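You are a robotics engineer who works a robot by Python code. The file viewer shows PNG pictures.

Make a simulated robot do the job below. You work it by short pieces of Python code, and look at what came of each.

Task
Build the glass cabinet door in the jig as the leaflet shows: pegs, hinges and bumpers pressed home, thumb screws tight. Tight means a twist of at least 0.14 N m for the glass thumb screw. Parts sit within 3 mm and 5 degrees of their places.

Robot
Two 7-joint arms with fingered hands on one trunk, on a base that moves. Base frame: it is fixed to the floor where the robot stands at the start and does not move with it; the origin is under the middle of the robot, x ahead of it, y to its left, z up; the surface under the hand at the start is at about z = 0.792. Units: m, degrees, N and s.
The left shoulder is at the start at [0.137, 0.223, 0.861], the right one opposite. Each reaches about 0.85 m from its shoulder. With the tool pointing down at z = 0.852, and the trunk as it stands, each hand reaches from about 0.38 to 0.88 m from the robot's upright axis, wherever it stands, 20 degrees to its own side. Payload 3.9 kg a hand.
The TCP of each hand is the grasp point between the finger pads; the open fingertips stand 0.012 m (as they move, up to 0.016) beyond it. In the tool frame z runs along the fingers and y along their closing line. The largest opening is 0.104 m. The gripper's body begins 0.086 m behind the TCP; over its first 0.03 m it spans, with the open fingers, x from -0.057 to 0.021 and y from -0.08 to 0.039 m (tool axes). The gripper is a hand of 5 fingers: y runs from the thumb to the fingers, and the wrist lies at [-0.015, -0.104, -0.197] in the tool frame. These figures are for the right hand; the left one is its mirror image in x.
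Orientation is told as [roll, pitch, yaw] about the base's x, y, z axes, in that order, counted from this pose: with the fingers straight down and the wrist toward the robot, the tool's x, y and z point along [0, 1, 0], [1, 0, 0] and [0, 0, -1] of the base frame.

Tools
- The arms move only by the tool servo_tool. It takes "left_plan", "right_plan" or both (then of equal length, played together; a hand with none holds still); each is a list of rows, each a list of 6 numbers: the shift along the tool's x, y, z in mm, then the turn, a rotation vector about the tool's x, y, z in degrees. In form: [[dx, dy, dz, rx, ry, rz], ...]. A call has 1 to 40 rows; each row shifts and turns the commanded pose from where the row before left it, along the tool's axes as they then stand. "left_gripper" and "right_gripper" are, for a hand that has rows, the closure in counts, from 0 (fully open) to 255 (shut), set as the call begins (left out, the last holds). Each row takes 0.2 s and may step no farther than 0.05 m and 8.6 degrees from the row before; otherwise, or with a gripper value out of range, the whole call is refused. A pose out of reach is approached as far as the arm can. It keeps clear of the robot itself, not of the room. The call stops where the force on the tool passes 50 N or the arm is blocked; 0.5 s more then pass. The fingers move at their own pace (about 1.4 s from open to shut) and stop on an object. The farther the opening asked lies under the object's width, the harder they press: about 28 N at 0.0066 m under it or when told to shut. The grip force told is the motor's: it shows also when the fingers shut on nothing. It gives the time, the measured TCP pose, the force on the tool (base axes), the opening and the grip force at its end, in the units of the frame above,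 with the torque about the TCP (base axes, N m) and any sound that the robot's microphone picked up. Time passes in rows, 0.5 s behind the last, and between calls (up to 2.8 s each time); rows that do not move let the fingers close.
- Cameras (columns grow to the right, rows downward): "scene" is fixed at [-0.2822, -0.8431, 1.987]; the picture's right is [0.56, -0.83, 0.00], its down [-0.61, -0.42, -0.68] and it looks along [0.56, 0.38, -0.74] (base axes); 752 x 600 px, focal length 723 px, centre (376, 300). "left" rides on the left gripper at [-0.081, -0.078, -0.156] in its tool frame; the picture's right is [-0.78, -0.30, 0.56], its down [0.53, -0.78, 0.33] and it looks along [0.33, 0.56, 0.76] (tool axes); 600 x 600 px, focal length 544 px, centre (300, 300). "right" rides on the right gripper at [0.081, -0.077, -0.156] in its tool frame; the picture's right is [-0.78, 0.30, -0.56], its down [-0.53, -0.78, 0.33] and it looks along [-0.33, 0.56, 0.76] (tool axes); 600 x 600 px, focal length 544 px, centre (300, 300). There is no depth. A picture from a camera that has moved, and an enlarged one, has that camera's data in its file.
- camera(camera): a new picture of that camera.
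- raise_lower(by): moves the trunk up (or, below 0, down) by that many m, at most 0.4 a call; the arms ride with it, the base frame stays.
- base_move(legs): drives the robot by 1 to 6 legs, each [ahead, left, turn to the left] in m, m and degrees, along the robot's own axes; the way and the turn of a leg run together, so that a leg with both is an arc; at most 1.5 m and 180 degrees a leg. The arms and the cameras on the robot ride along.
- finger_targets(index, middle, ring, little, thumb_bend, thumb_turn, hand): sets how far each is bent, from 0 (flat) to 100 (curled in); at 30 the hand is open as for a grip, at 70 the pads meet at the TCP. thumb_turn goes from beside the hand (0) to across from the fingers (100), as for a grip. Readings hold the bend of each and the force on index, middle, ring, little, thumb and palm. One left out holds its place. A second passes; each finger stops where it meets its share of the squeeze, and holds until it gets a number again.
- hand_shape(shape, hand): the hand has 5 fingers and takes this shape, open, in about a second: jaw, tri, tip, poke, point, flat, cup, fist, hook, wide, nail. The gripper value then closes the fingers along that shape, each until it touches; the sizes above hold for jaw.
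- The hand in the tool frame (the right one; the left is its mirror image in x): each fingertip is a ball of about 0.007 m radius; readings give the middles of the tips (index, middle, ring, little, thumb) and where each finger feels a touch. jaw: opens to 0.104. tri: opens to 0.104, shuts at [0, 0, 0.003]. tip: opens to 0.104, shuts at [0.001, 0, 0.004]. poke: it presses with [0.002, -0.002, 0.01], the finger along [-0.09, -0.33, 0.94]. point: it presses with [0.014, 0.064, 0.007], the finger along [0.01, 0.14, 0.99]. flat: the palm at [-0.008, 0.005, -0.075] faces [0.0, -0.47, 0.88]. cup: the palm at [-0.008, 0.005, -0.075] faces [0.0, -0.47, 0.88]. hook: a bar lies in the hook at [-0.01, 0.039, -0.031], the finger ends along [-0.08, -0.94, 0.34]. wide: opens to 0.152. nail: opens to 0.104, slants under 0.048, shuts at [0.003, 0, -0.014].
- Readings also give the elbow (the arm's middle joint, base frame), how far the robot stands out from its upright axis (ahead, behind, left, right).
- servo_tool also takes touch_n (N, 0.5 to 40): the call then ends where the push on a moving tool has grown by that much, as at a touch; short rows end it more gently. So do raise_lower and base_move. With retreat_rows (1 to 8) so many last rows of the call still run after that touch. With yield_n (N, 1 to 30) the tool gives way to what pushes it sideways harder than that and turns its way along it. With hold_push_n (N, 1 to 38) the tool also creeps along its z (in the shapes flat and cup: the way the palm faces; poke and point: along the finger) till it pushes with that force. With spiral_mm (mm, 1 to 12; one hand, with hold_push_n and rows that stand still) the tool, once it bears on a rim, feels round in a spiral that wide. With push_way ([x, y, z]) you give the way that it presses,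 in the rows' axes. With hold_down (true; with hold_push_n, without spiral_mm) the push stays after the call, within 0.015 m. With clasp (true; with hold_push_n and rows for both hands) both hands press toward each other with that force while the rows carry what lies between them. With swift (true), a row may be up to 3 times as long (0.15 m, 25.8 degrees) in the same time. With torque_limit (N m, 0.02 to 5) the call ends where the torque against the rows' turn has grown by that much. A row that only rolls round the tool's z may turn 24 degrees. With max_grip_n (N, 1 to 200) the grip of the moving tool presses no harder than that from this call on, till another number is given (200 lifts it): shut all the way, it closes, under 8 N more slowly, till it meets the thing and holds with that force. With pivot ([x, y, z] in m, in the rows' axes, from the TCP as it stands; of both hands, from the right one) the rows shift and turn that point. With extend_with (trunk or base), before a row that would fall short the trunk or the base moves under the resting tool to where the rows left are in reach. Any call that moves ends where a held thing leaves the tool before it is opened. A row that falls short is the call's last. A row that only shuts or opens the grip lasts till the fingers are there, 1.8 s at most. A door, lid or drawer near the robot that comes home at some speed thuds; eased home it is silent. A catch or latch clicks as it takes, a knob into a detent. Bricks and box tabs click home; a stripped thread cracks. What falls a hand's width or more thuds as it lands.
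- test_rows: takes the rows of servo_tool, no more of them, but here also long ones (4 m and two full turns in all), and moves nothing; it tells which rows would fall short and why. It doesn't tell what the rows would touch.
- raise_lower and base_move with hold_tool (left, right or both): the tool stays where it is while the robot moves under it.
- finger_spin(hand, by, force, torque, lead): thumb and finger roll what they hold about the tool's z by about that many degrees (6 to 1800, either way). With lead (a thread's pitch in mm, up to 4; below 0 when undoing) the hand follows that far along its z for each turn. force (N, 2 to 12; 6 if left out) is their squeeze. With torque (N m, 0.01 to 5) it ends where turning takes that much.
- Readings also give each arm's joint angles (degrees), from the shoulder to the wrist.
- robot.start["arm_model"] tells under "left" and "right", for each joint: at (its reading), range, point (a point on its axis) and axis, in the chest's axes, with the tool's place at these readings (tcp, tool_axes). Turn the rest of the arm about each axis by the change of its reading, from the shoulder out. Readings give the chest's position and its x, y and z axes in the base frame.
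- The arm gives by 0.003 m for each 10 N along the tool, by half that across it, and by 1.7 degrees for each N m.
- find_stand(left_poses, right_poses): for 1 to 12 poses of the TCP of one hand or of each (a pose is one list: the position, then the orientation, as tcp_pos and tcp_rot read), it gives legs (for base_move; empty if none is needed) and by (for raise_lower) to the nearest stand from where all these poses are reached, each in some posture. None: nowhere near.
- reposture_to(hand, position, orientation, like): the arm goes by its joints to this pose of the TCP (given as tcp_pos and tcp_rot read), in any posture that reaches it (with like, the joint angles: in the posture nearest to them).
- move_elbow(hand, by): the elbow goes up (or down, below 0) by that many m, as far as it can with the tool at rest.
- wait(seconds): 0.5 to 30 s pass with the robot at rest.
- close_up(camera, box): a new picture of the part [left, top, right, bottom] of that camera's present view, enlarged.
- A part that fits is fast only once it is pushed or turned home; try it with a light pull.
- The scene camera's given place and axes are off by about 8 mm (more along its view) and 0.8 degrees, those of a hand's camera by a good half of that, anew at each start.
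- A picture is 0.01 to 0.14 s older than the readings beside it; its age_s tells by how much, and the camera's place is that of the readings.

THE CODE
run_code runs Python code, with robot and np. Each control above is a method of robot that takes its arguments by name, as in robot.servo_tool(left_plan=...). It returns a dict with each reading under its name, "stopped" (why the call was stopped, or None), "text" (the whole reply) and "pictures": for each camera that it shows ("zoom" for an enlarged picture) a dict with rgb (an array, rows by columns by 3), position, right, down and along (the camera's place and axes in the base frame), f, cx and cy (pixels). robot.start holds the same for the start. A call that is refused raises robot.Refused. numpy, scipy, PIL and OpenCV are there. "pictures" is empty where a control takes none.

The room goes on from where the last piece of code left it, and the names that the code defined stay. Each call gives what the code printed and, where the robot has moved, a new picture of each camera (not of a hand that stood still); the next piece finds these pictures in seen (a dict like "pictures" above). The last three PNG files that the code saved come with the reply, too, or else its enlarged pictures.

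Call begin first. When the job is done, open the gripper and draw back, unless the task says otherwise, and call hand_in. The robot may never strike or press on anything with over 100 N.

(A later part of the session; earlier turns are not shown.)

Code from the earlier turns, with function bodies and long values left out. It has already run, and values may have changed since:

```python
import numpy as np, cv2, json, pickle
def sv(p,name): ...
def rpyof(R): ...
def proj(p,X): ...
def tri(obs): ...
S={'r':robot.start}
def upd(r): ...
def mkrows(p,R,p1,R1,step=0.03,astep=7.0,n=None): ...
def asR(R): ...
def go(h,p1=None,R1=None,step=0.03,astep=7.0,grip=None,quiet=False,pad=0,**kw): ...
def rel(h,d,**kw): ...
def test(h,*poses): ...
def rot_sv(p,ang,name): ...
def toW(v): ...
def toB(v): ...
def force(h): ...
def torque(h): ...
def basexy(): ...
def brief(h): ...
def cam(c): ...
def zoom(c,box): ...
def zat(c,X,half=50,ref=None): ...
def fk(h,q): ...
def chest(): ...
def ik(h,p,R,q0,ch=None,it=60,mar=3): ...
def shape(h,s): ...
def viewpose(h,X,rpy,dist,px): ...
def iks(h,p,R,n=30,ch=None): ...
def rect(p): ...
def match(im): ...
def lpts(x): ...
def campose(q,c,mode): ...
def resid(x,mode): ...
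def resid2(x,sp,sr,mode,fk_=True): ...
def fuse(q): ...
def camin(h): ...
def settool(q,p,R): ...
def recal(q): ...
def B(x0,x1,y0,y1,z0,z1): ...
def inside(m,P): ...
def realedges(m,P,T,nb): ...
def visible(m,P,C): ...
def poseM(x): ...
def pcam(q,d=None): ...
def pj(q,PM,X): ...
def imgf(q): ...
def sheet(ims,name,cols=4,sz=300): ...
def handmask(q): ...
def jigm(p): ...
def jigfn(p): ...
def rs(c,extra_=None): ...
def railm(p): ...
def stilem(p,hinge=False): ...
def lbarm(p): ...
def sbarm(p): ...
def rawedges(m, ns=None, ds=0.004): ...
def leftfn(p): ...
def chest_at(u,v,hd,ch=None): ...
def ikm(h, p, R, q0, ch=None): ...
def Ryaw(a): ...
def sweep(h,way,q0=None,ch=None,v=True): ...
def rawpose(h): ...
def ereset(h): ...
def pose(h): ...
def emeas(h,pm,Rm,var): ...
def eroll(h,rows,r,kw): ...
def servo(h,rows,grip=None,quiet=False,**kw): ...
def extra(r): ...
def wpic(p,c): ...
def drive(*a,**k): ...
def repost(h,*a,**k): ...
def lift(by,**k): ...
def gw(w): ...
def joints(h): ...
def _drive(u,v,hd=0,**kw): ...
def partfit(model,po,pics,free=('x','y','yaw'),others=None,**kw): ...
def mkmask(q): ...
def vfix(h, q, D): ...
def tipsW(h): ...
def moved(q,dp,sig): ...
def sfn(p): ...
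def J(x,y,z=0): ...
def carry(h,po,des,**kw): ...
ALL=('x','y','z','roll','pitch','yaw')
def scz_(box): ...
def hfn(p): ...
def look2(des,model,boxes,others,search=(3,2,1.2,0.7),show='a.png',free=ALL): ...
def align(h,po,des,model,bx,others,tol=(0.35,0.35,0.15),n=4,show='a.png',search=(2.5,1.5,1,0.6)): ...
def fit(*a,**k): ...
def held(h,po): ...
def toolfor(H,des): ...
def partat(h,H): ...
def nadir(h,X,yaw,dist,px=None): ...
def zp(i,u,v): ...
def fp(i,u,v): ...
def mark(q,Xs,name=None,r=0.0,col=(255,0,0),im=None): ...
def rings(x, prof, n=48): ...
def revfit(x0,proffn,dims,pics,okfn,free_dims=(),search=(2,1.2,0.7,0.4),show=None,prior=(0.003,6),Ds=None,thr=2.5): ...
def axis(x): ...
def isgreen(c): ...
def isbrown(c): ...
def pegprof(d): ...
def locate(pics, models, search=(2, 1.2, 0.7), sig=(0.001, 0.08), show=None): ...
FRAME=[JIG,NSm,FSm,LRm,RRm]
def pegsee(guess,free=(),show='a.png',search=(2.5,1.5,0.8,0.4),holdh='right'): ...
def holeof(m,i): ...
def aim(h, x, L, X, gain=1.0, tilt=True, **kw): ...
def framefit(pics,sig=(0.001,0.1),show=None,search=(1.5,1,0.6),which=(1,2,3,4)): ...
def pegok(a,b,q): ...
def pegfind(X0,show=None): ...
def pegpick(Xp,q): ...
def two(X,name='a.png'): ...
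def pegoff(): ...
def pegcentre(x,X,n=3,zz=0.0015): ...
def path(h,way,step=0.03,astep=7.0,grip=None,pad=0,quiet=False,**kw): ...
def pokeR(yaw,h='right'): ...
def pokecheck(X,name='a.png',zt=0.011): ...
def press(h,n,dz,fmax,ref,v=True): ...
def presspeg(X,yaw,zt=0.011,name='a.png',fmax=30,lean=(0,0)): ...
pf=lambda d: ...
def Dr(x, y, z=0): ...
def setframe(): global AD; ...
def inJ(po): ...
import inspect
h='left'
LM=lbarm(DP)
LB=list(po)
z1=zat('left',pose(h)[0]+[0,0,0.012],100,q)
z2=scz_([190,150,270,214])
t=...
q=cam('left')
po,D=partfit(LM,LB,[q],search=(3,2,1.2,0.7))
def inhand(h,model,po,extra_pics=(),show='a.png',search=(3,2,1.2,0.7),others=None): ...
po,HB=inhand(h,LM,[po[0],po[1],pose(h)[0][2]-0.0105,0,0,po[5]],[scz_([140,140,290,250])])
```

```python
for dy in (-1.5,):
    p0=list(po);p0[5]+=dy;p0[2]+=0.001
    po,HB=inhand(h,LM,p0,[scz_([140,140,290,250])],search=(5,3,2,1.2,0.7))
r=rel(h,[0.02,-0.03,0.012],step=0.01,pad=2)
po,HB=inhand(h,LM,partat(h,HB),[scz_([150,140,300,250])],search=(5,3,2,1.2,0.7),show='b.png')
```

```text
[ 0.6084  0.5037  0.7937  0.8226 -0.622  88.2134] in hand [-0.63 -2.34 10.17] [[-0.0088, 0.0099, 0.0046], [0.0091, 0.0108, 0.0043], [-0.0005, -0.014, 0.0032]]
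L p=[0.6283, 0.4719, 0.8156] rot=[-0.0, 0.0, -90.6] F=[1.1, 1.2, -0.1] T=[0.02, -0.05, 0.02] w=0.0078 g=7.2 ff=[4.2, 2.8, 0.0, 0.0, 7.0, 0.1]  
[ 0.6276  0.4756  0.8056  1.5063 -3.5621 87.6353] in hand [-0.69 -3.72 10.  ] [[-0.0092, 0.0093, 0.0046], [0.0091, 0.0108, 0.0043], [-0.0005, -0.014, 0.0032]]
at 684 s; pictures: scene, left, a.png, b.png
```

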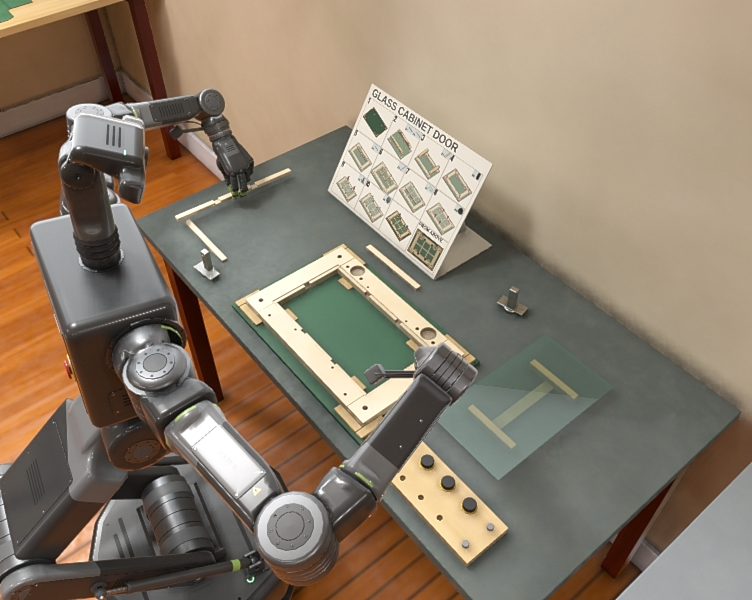

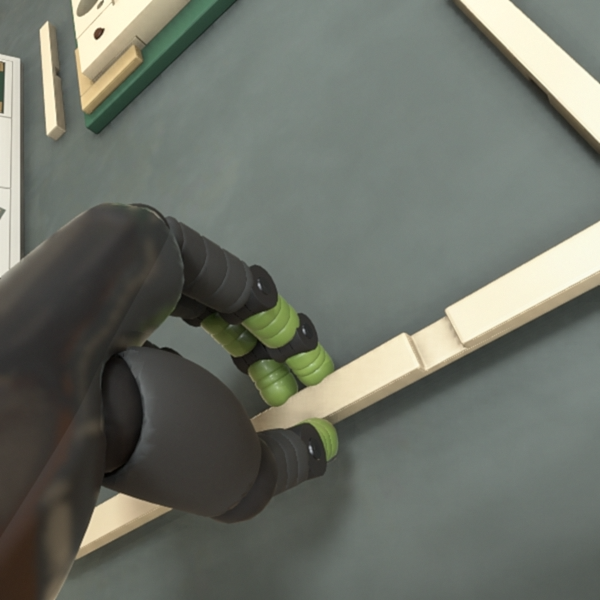

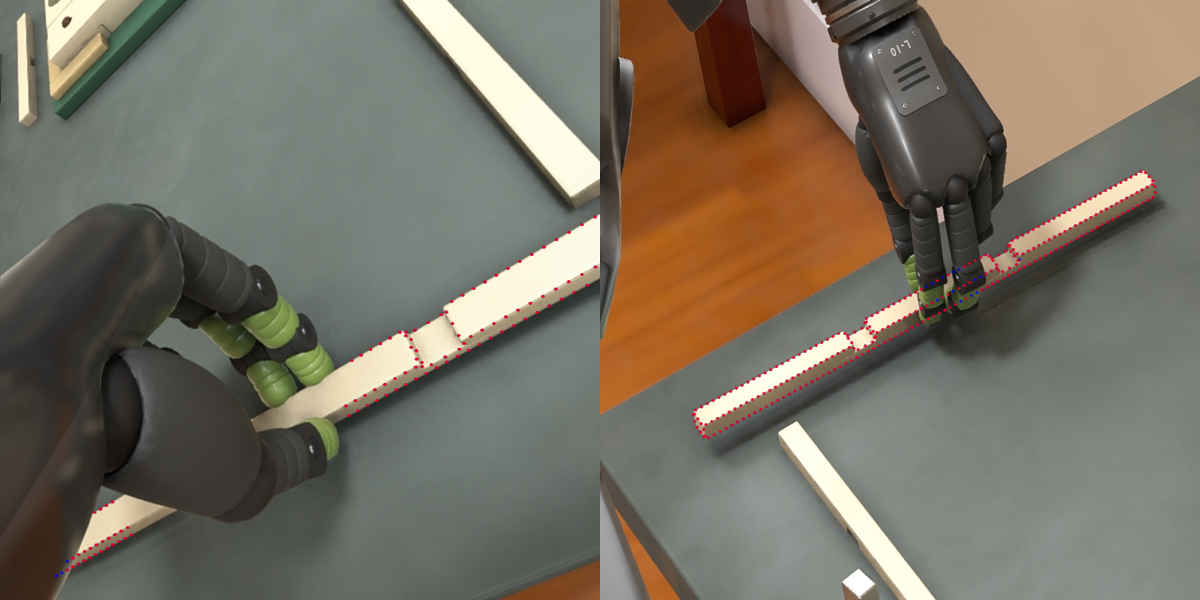

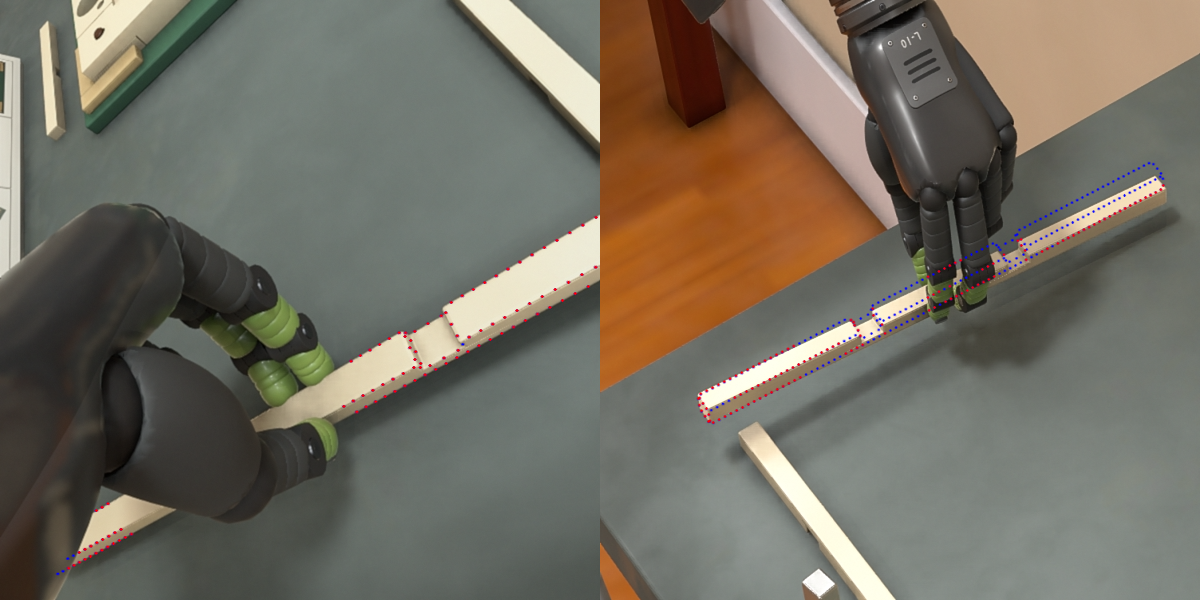

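```python
def edgecol(q,x,y0,y1):
    g=q['rgb'][y0:y1,x-2:x+3].astype(float).mean((1,2));d=np.diff(g);i=d.argmax();w=np.clip(d[max(0,i-2):i+3],0,None);return y0+1+(np.arange(max(0,i-2),i+3)[:len(w)]*w).sum()/w.sum()
for k in range(8):
    q=cam('left');print(S['time'],round(edgecol(q,590,195,250),1),round(edgecol(q,360,340,375),1),S['left_finger forces'],S['left_width'])
    if k in (3,): upd(robot.wait(seconds=2))
```

```text
683.4 224.0 356.0 [4.2, 2.8, 0.0, 0.0, 7.0, 0.1] 0.0078
683.4 224.0 356.0 [4.2, 2.8, 0.0, 0.0, 7.0, 0.1] 0.0078
683.4 224.0 356.0 [4.2, 2.8, 0.0, 0.0, 7.0, 0.1] 0.0078
683.4 224.0 356.0 [4.2, 2.8, 0.0, 0.0, 7.0, 0.1] 0.0078
689.3 224.0 355.9 [4.5, 3.5, 0.1, 0.0, 8.0, 0.0] 0.0091
689.3 203.1 350.5 [4.5, 3.5, 0.1, 0.0, 8.0, 0.0] 0.0091
689.3 196.2 348.6 [4.5, 3.5, 0.1, 0.0, 8.0, 0.0] 0.0091
689.3 204.2 351.1 [4.5, 3.5, 0.1, 0.0, 8.0, 0.0] 0.0091
at 691 s; pictures: scene
```

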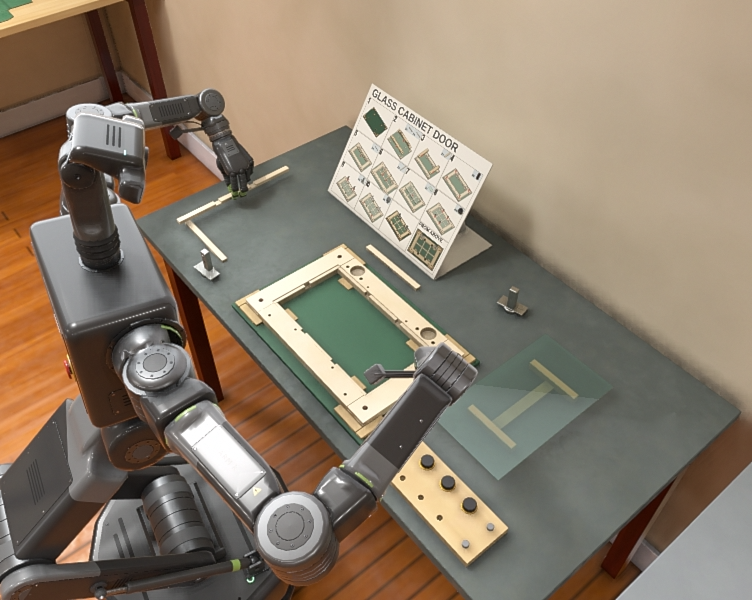

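```python
print([ (k,S[k]) for k in S if k.startswith('left_') and k not in('left_joint angles',)])
for k in range(8):
    upd(robot.wait(seconds=0.5));q=cam('left');print(S['time'],round(edgecol(q,590,170,250),1),round(edgecol(q,360,340,375),1),S['left_finger forces'],S['left_width'],np.round(S['left_fingertips'],4)[[0,1,4]].tolist())
sv(zat('left',pose(h)[0],100,q),'a.png')
```

```text
[('left_tcp_pos', [0.733, 0.2816, 0.8148]), ('left_tcp_rot', [0.0, 0.0, -106.6]), ('left_force', [0.4, -0.3, -0.7]), ('left_torque', [0.01, 0.0, 0.02]), ('left_width', 0.0091), ('left_grip_force', 7.0), ('left_shape', 'tri'), ('left_bend', [67.0, 67.0, 100.0, 100.0, 65.0, 100.0]), ('left_finger forces', [4.5, 3.5, 0.1, 0.0, 8.0, 0.0]), ('left_fingertips', [[-0.0092, 0.0093, 0.0046], [0.0074, 0.0108, 0.0042], [0.0254, -0.0042, -0.0654], [0.0374, -0.0043, -0.0711], [-0.0005, -0.014, 0.0032]]), ('left_elbow', [0.4856, 0.4301, 1.0769]), ('left_mean force', [0.08, 0.14, -0.16]), ('left_touch', [[-0.0098, 0.0049, 0.0045], [0.008, 0.0059, 0.0023], None, None, [0.0004, -0.008, 0.0038]])]
693.1 216.7 354.1 [3.9, 3.4, 0.0, 0.0, 7.3, 0.0] 0.0092 [[-0.0084, 0.0107, 0.0039], [0.0074, 0.0108, 0.0042], [-0.0017, -0.0146, 0.0037]]
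694.1 216.7 354.1 [3.9, 3.4, 0.0, 0.0, 7.3, 0.1] 0.0092 [[-0.0084, 0.0107, 0.0039], [0.0074, 0.0108, 0.0042], [-0.0017, -0.0146, 0.0037]]
695.1 216.7 354.1 [3.9, 3.4, 0.0, 0.1, 7.3, 0.1] 0.0092 [[-0.0084, 0.0107, 0.0039], [0.0074, 0.0108, 0.0042], [-0.0017, -0.0146, 0.0037]]
696.1 214.9 353.7 [4.3, 2.9, 0.0, 0.0, 6.9, 0.1] 0.0084 [[-0.0084, 0.0107, 0.0039], [0.0091, 0.0115, 0.0037], [-0.0004, -0.0145, 0.0027]]
697.1 214.9 353.7 [4.1, 2.9, 0.0, 0.0, 7.0, 0.0] 0.0084 [[-0.0084, 0.0107, 0.0039], [0.0091, 0.0115, 0.0037], [-0.0004, -0.0145, 0.0027]]
698.3 216.9 354.3 [3.8, 3.7, 0.0, 0.0, 7.5, 0.0] 0.0085 [[-0.0084, 0.0107, 0.0039], [0.0081, 0.0109, 0.0043], [-0.0004, -0.0145, 0.0027]]
699.2 216.9 354.2 [3.8, 3.7, 0.0, 0.0, 7.5, 0.0] 0.0085 [[-0.0084, 0.0107, 0.0039], [0.0081, 0.0109, 0.0043], [-0.0004, -0.0145, 0.0027]]
700.2 216.9 354.3 [3.8, 3.8, 0.0, 0.1, 7.5, 0.1] 0.0085 [[-0.0084, 0.0107, 0.0039], [0.0081, 0.0109, 0.0043], [-0.0004, -0.0145, 0.0027]]
at 701 s; pictures: scene, a.png
```

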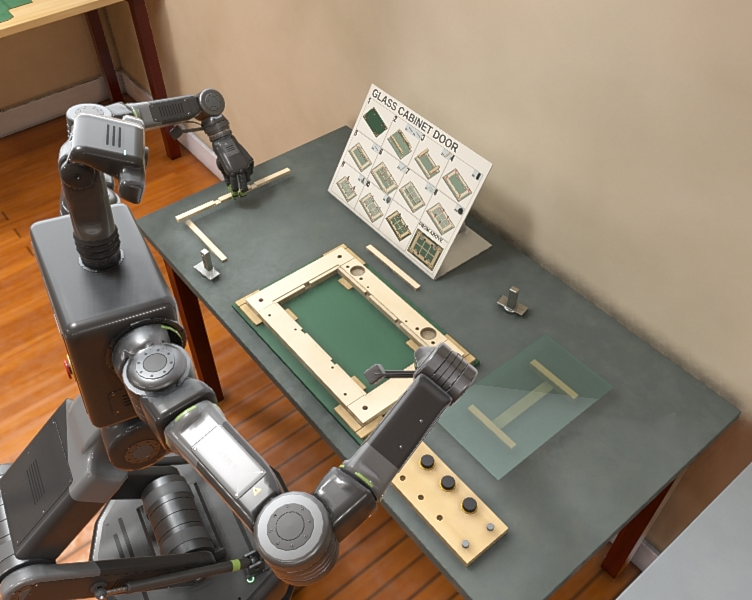

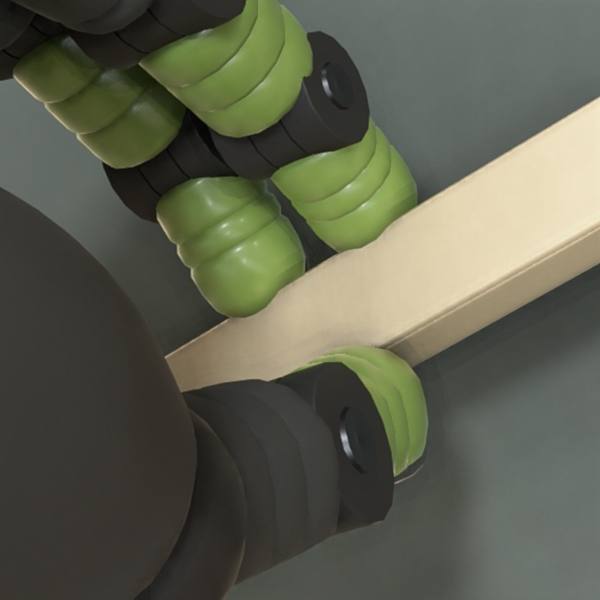

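```python
r=path(h,[([0.635,0.46,0.845],None),([0.65,0.36,0.845],None),([0.65,0.36,0.845],[0,0,0])],step=0.02,astep=5,pad=1)
q=cam('left');print(edgecol(q,590,170,250),S['left_touch'])
if S['left_width']>0.006:
    r=path(h,[([0.60,0.20,0.848],None),(Dr(0.002,0,0.050),[0,0,0.3])],step=0.02,pad=2)
q=cam('left');print(edgecol(q,590,170,250),S['left_touch']);joints(h)
P=viewpose('right',Dr(0,-0.05,0.015),[0,0,75],0.40,(150,200));print(P)
```

```text
L p=[0.6486, 0.3609, 0.8456] rot=[-0.1, -0.1, -0.3] F=[0.5, 0.8, -0.7] T=[-0.02, -0.01, -0.02] w=0.0074 g=6.9 ff=[4.1, 3.1, 0.0, 0.0, 7.3, 0.0]  
218.93771389459275 [[-0.0089, 0.0061, 0.0031], [0.009, 0.0065, 0.0035], None, None, [0.0002, -0.0082, 0.003]]
L p=[0.5806, -0.0743, 0.8419] rot=[0.0, 0.0, 0.1] F=[-0.2, 1.1, 0.1] T=[0.04, 0.0, 0.0] w=0.0077 g=7.3 ff=[3.9, 3.4, 0.0, 0.1, 7.2, 0.1]  
220.10522959183675 [[-0.0089, 0.0057, 0.0044], [0.0085, 0.0057, 0.0042], None, None, [-0.0001, -0.008, 0.0032]]
left [75.1, 11.7, -81.8, 107.1, 34.3, -105.4, 95.1] elbow [0.525 0.239 0.997]
[ 0.6055978  -0.2946216   0.98317986]
at 715 s; pictures: scene, left
```

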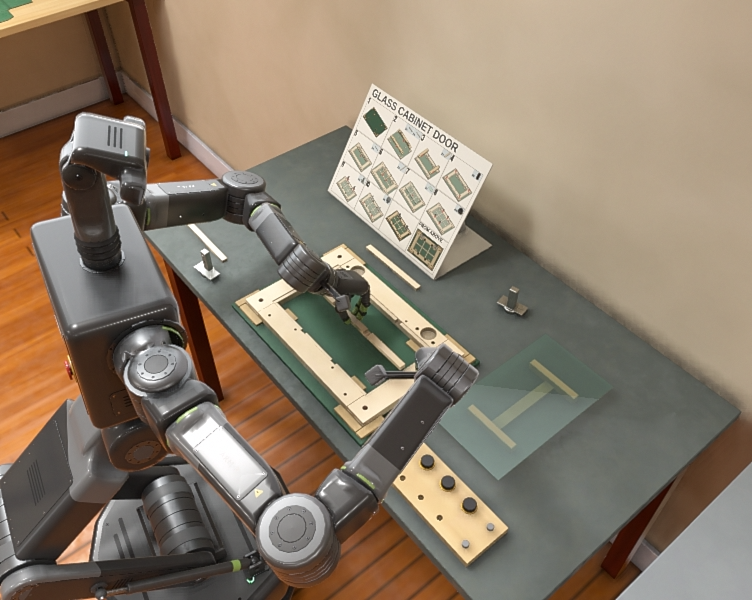

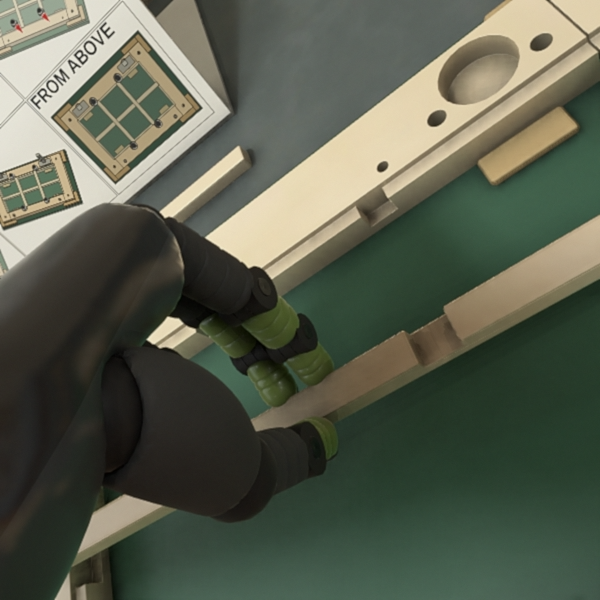

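```python
go('right',P,[0,0,75],pad=1)
qr=cam('right');ql=cam('left');sheet([qr,ql],'b.png',2,600)
des=partat(h,HB);print(des)
po=look2(des,LM,[],FRAME,search=(5,3,2,1.2,0.7))
```

```text
R p=[0.6074, -0.2935, 0.9824] rot=[-0.0, 0.1, 75.1] F=[0.0, 0.3, 0.3] T=[0.01, 0.0, 0.01] w=0.0963 g=0.0 ff=[0.0, 0.0, 0.1, 0.0, 0.0, 0.0]  
[np.float64(0.5768596341005024), np.float64(-0.07498551266553885), np.float64(0.8319370437193301), np.float64(1.4759073973878996), np.float64(-3.554391604989124), np.float64(178.3411043419545)]
[  0.89  -3.12  37.16   1.03  -4.64 179.27]
at 722 s; pictures: scene, right, b.png, a.png
```

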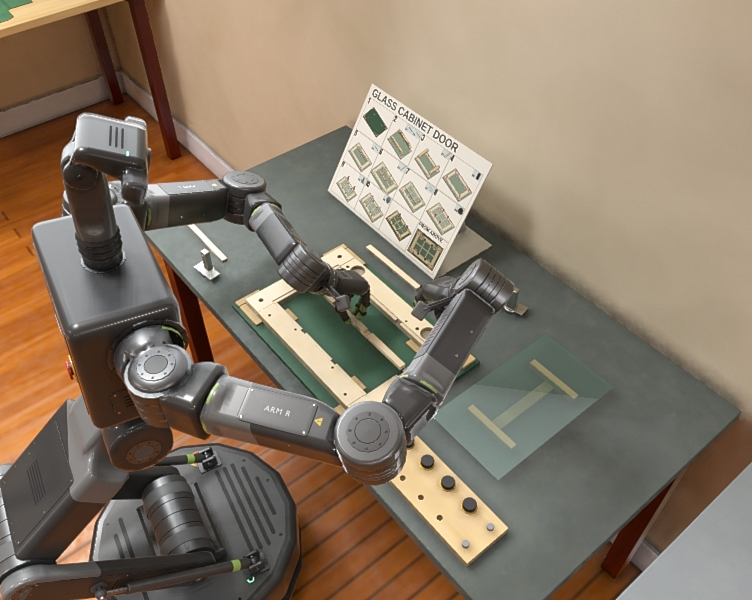

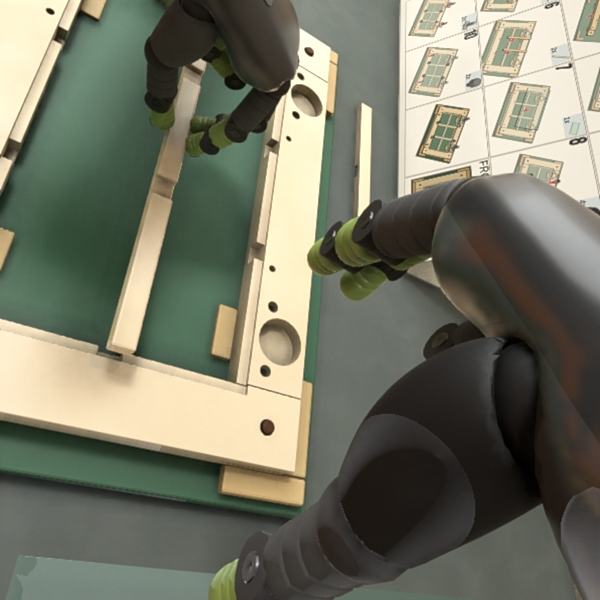

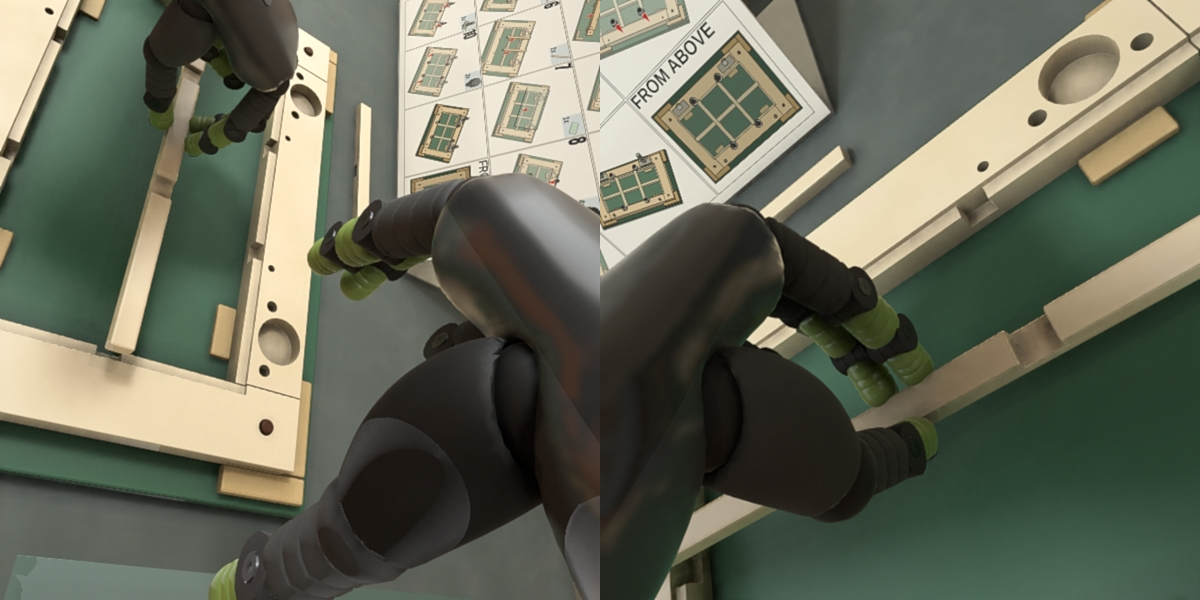

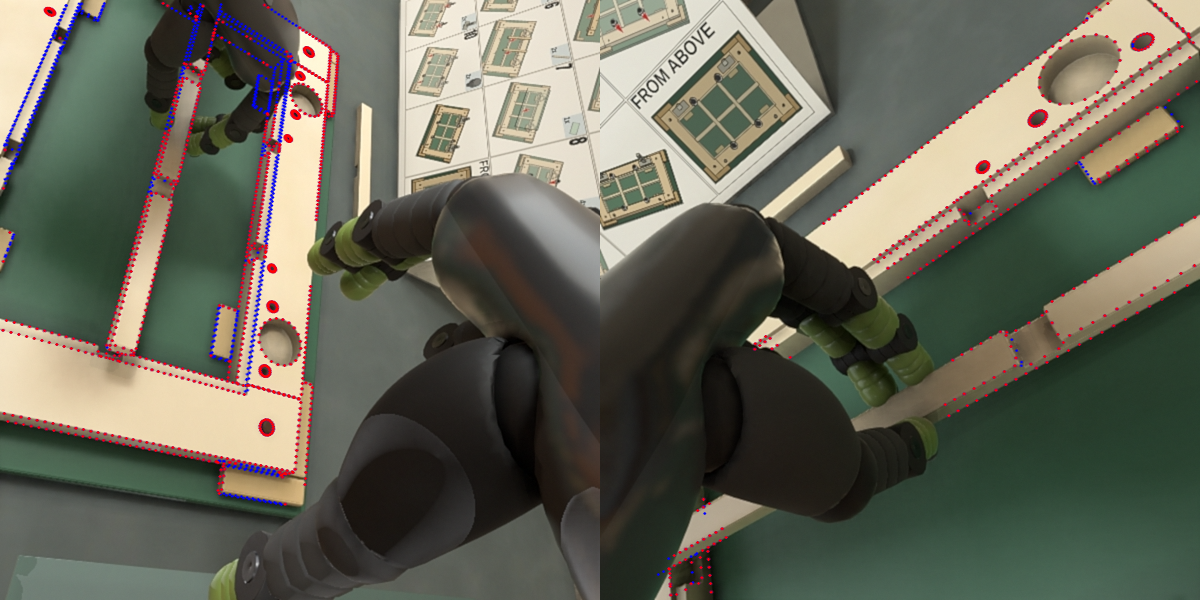

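```python
des=list(Dr(0,0,0.0225))+[0,0,AD+180]
bx=[('right',[30,160,260,390]),('left',[370,130,600,360]),('left',[40,470,170,600]),('scene',[270,250,430,378])]
po=align(h,po,des,LM,bx,FRAME,n=3,search=(3,1.8,1,0.6))
```

```text
[   0.73    2.79   22.65   -1.71    1.43 -178.96]
[  -0.15    1.1    22.93   -0.18    0.29 -179.32]
[  -0.4     0.84   22.65    0.18   -0.08 -179.79]
L p=[0.5786, -0.0718, 0.8278] rot=[-0.3, -3.3, -0.2] F=[0.7, -0.5, -0.2] T=[0.02, 0.03, 0.0] w=0.0079 g=6.9 ff=[3.9, 3.4, 0.1, 0.0, 7.3, 0.0]
at 736 s; pictures: scene, left, a.png
```

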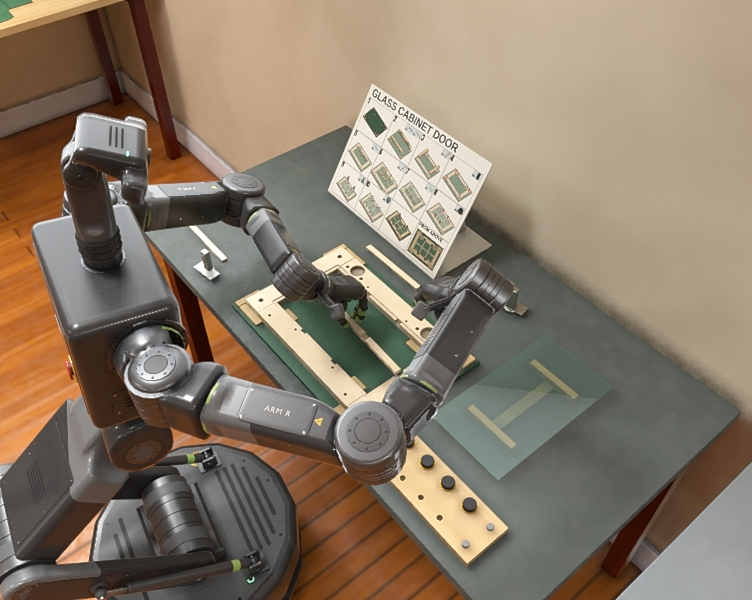

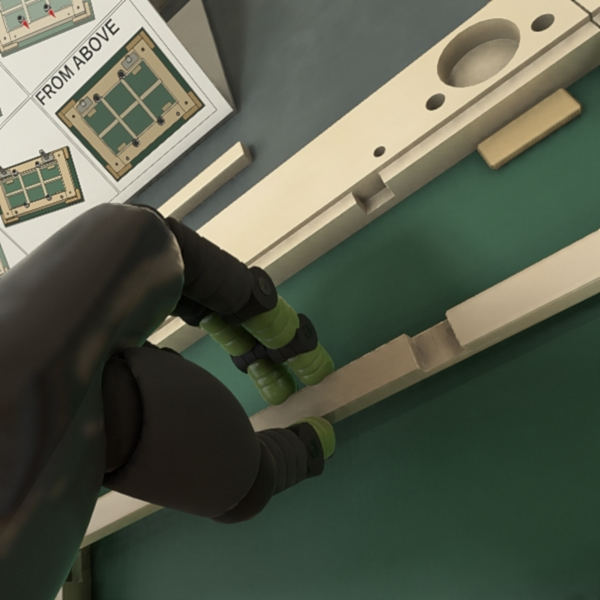

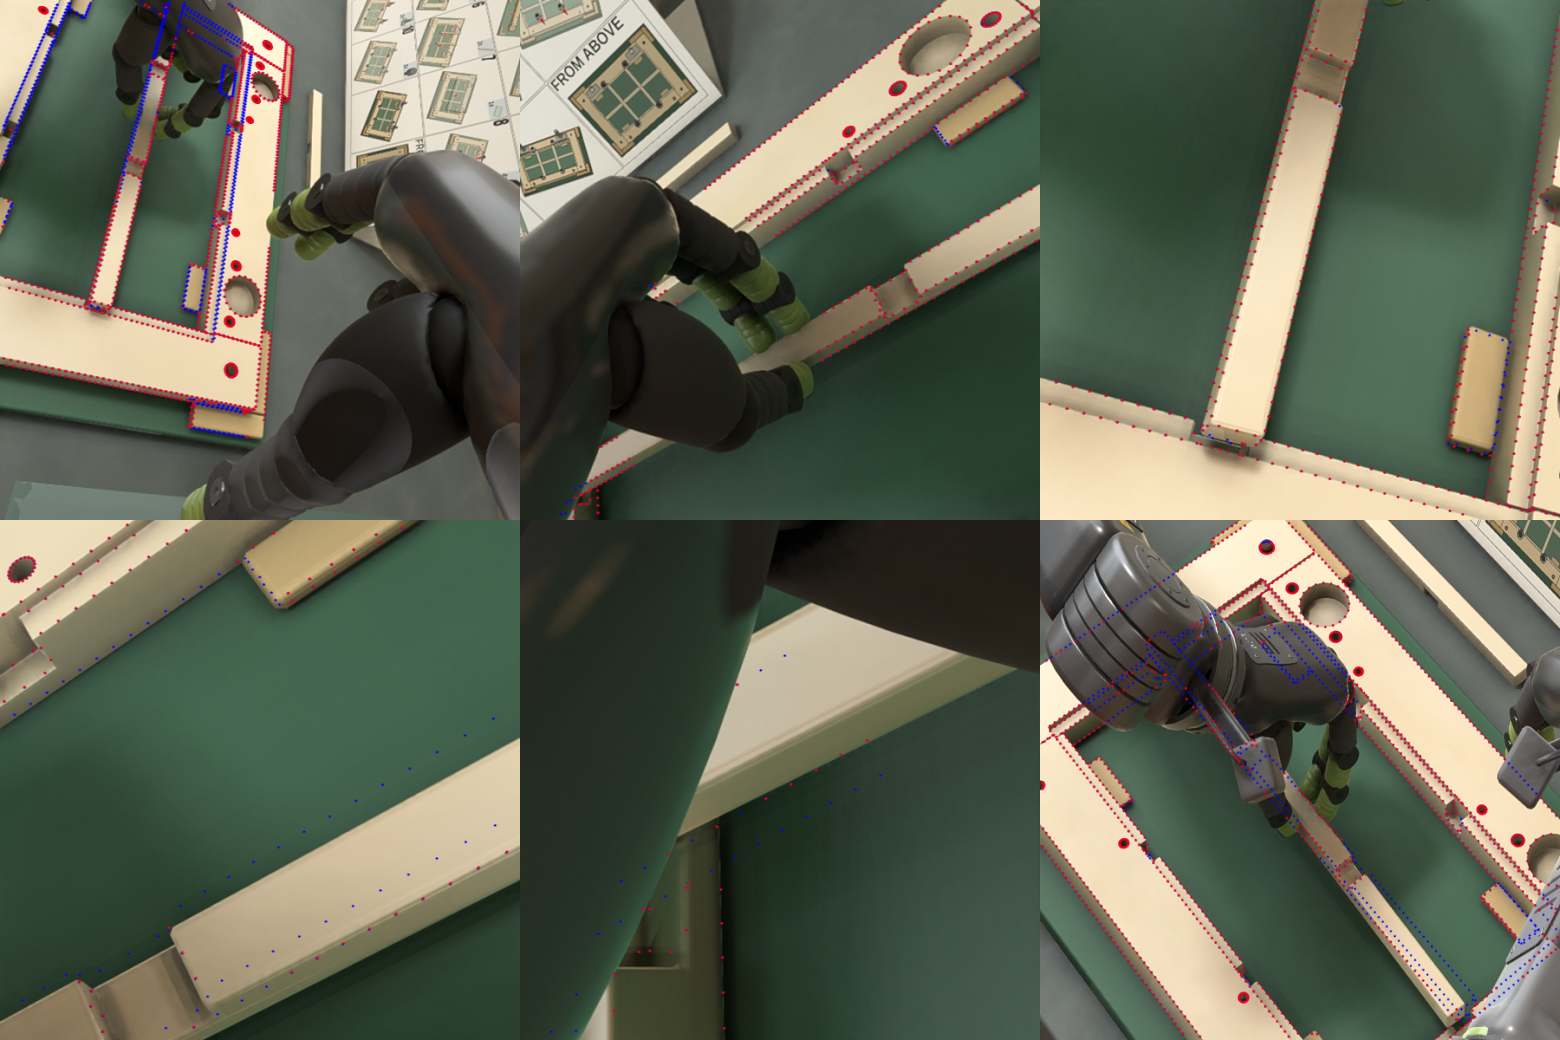

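```python
def quick(po,model,search=(5,3,1.8,1,0.6),show='a.png',others=None):
    return look2(po,model,[],others or FRAME,search=search,show=show)
for k in range(3):
    po=quick(po,LM);upd(robot.wait(seconds=0.5))
po=quick(po,LM)
```

```text
[ -0.56   0.23  23.23   1.43  -1.55 179.18]
[ -0.6    0.16  23.29   1.43  -1.65 179.17]
[ -0.58   0.15  23.28   1.44  -1.6  179.17]
[ -0.51   0.18  23.18   1.45  -1.59 179.16]
at 748 s; pictures: scene, a.png
```

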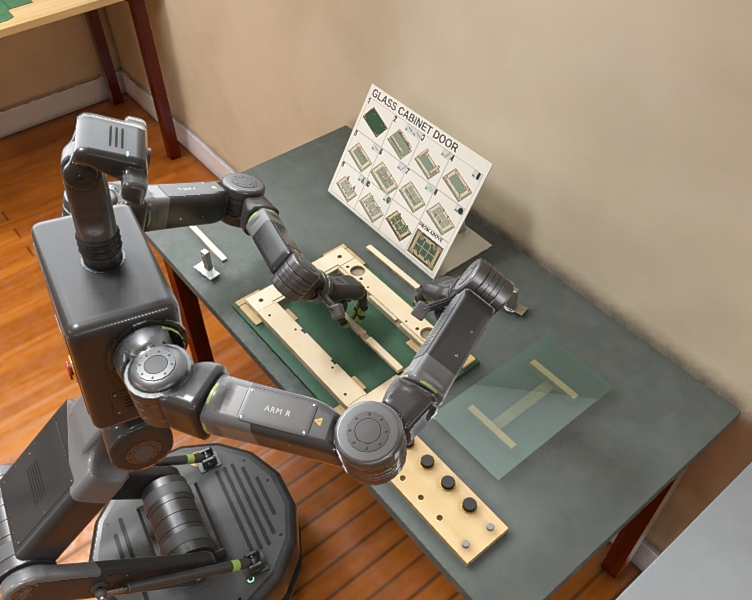

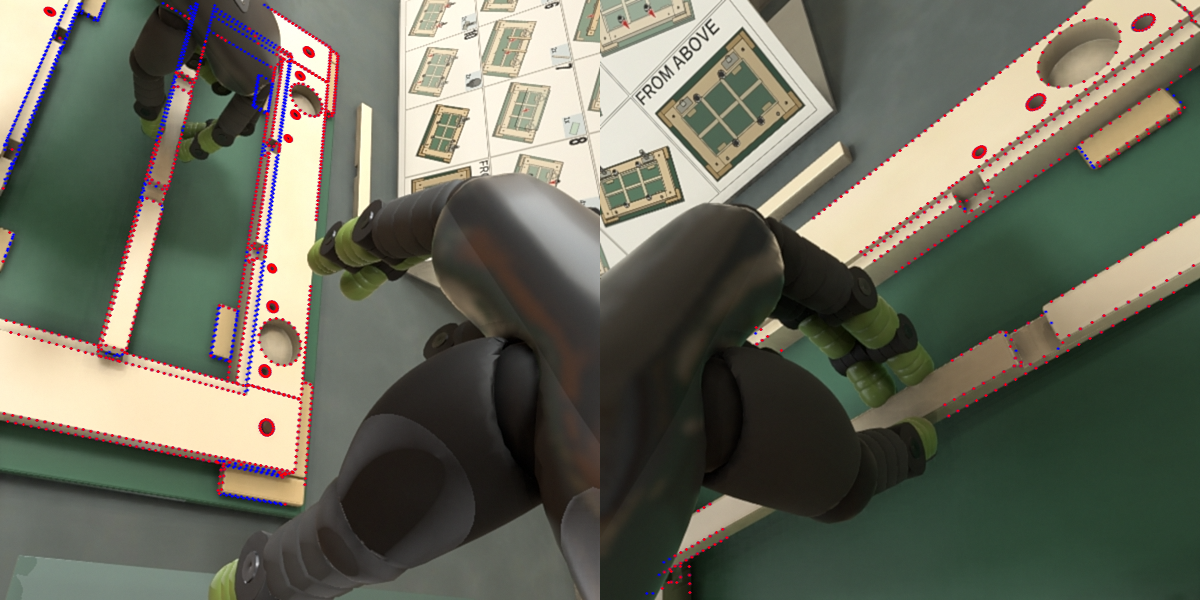

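```python
def ends(po,L=0.1665,ax=1):
    t,R=poseM(po);return [inJ(list(t+s*L*R[:,ax])+[0,0,0])[:3].tolist() for s in(1,-1)]
def step_to(h,po,des,model,show='a.png',others=None,**kw):
    r=carry(h,po,des,step=0.003,astep=2,pad=1,quiet=True,**kw)
    po=quick(des,model,show=show,others=others);return po
des=list(Dr(0,0,0.0245))+[-1.5,0,AD+180]
po=step_to(h,po,des,LM);print(ends(po))
po=step_to(h,po,des,LM);print(ends(po),brief(h))
```

```text
[ -1.15  -0.41  26.53  -1.92   3.33 179.83]
[[-1.33, -166.82, 20.97], [-0.98, 165.99, 32.09]]
[  1.36  -0.95  23.89   1.69   3.08 179.35]
[[-0.79, -167.36, 28.8], [3.51, 165.46, 18.98]] L p=[0.5807, -0.0719, 0.8269] rot=[2.3, -1.6, 0.7] F=[0.6, 0.1, -0.1] T=[-0.03, -0.04, -0.04] w=0.0071 g=7.1 ff=[4.3, 3.5, 0.0, 0.1, 7.8, 0.1]
at 754 s; pictures: scene, a.png
```

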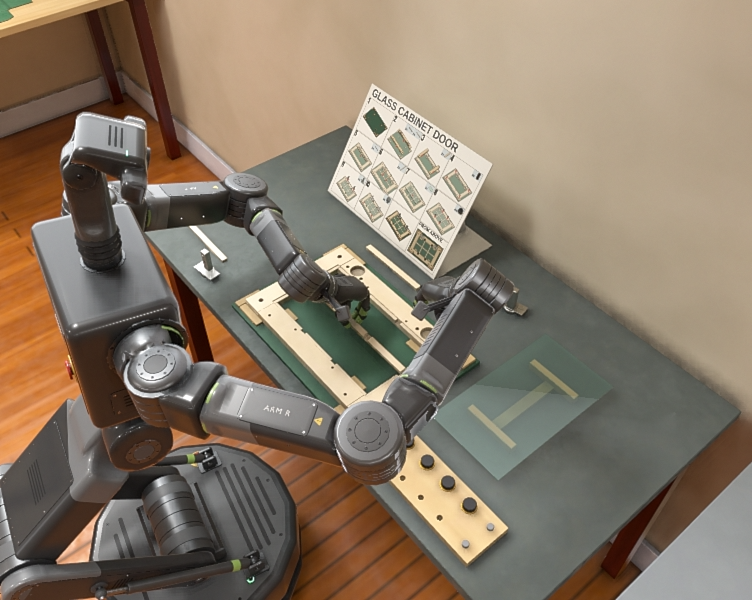

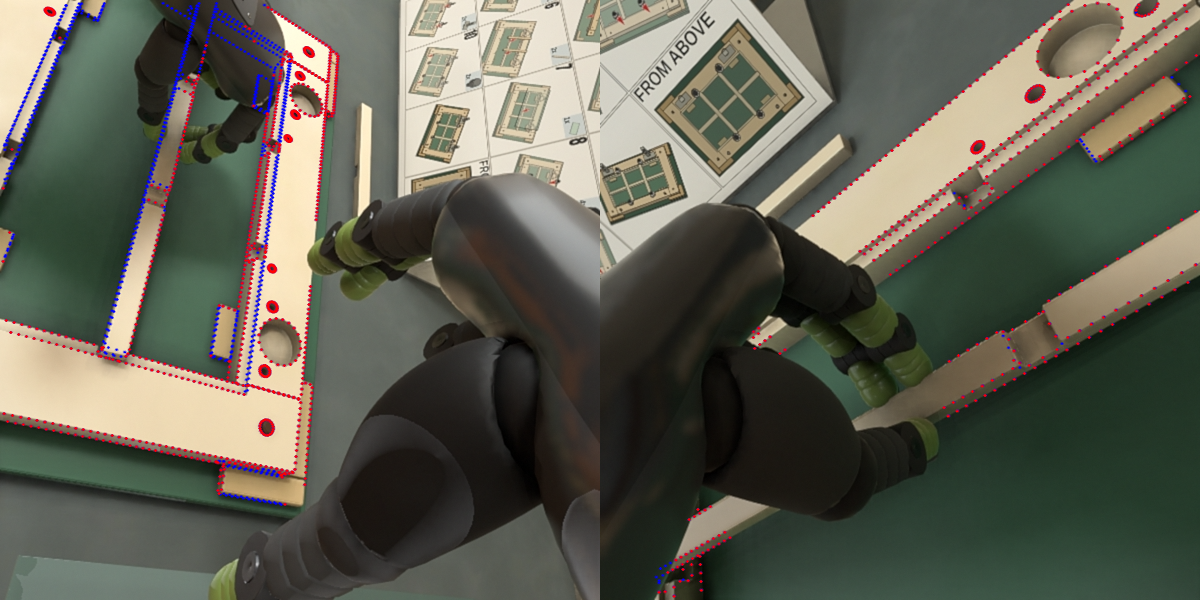

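```python
po=quick(po,LM);print(ends(po))
d=Dr(0,0)-np.array(po[:3]);p,R=pose(h)
dy=(AD+180-po[5]+180)%360-180
go(h,p+[d[0],d[1],0],[1.0,-2.0,rpyof(R)[2]+dy],step=0.003,astep=2,pad=1,quiet=True)
po2=list(po);po2[0]+=d[0];po2[1]+=d[1];po2[5]+=dy
po=quick(po2,LM);print(ends(po))
r=rel(h,[0,0,-0.008],step=0.001,touch_n=1.5)
po2=list(po);po2[2]=pose(h)[0][2]-0.0108;po2[3]=0
po=quick(po2,LM);print(ends(po))
```

```text
[   2.2     0.15   22.82   -4.86    2.03 -178.74]
[[6.35, -165.7, 8.71], [-1.96, 166.0, 36.93]]
[   0.06   -0.77   21.89   -1.77    1.25 -178.7 ]
[[3.95, -167.14, 16.75], [-3.83, 165.61, 27.03]]
L p=[0.5803, -0.0728, 0.8205] rot=[0.9, -2.0, -0.7] F=[0.6, 1.4, -0.5] T=[0.01, 0.02, 0.01] w=0.0074 g=6.9 ff=[4.6, 3.7, 0.1, 0.0, 7.5, 0.1] STOP:stopped in row 8 (left hand): the force on the tool changed by as much as was asked; the commanded pose now lies on the row's line, as far along as the tool got stopped in row 8 (left hand): the force on the tool changed by as much as was asked; the commanded pose now lies on the row's line, as far along as the tool got
[ -0.38  -0.78  15.41   0.29  -0.25 179.92]
[[-0.6, -167.28, 16.25], [-0.16, 165.72, 14.56]]
at 765 s; pictures: scene, left, a.png
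```

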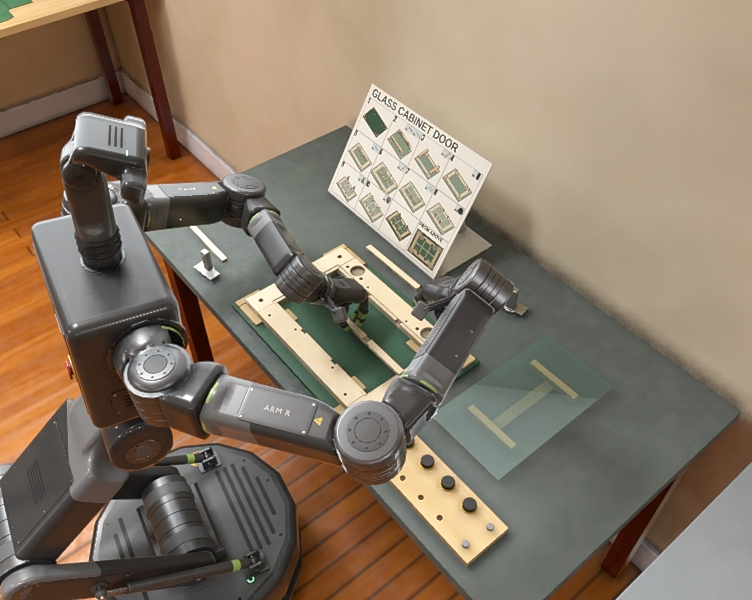

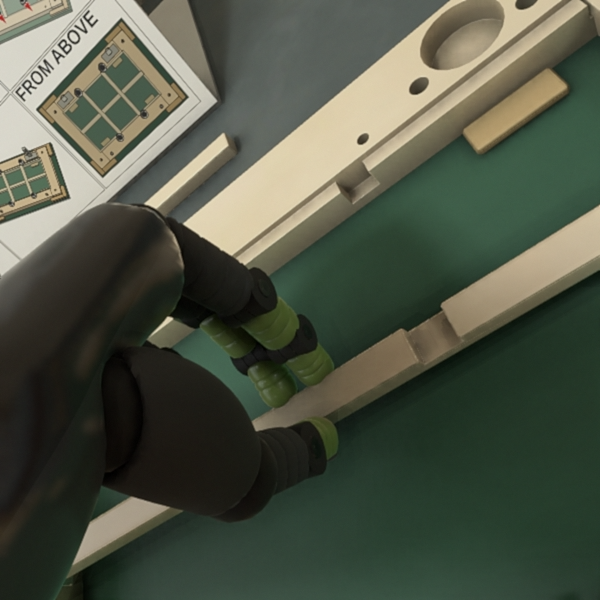

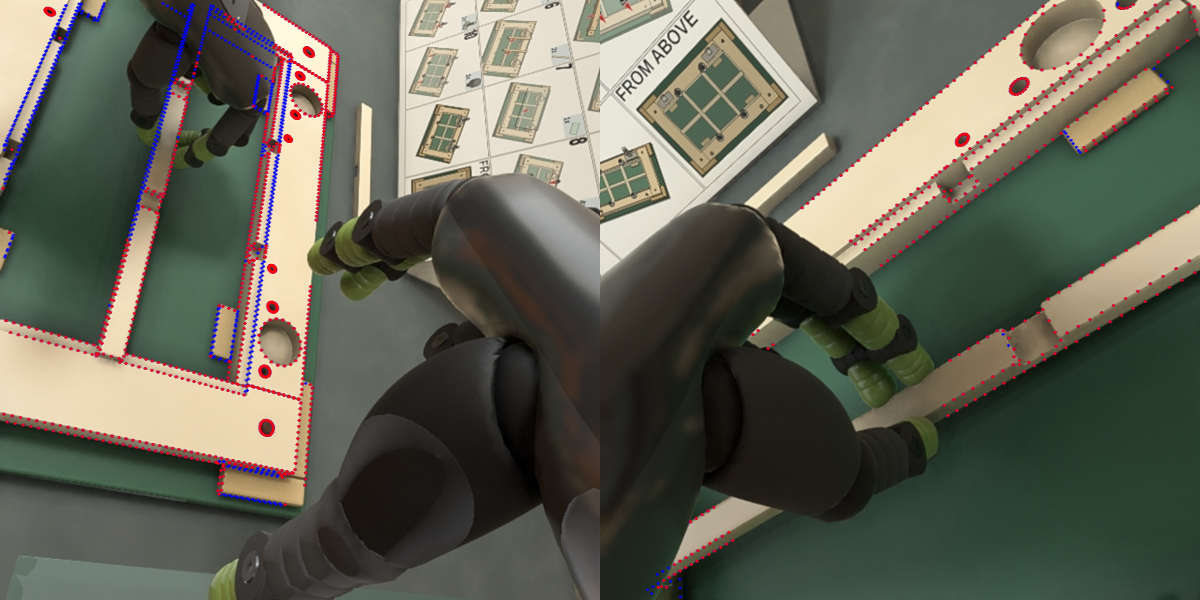

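```python
z0=zoom('right',[70,310,160,400])
r=rel(h,[0.0003,0.0004,0],step=0.001,quiet=True)
r=rel(h,[0,0,-0.005],step=0.001,touch_n=3)
po2=list(po);po2[2]=pose(h)[0][2]-0.0108;po2[3]=0
po=quick(po2,LM);print(ends(po))
z1=zoom('right',[70,310,160,400]);sheet([z0,z1],'b.png',2,500)
```

```text
L p=[0.5793, -0.0717, 0.8158] rot=[0.9, -2.0, -0.7] F=[0.3, -1.0, 0.6] T=[-0.02, 0.02, -0.04] w=0.0074 g=7.0 ff=[4.4, 3.4, 0.0, 0.1, 7.5, 0.0]  
[  -0.37   -0.27   11.06   -1.49   -0.99 -179.94]
[[-0.28, -166.71, 6.72], [-0.47, 166.17, 15.4]]
at 772 s; pictures: scene, left, a.png, b.png
```

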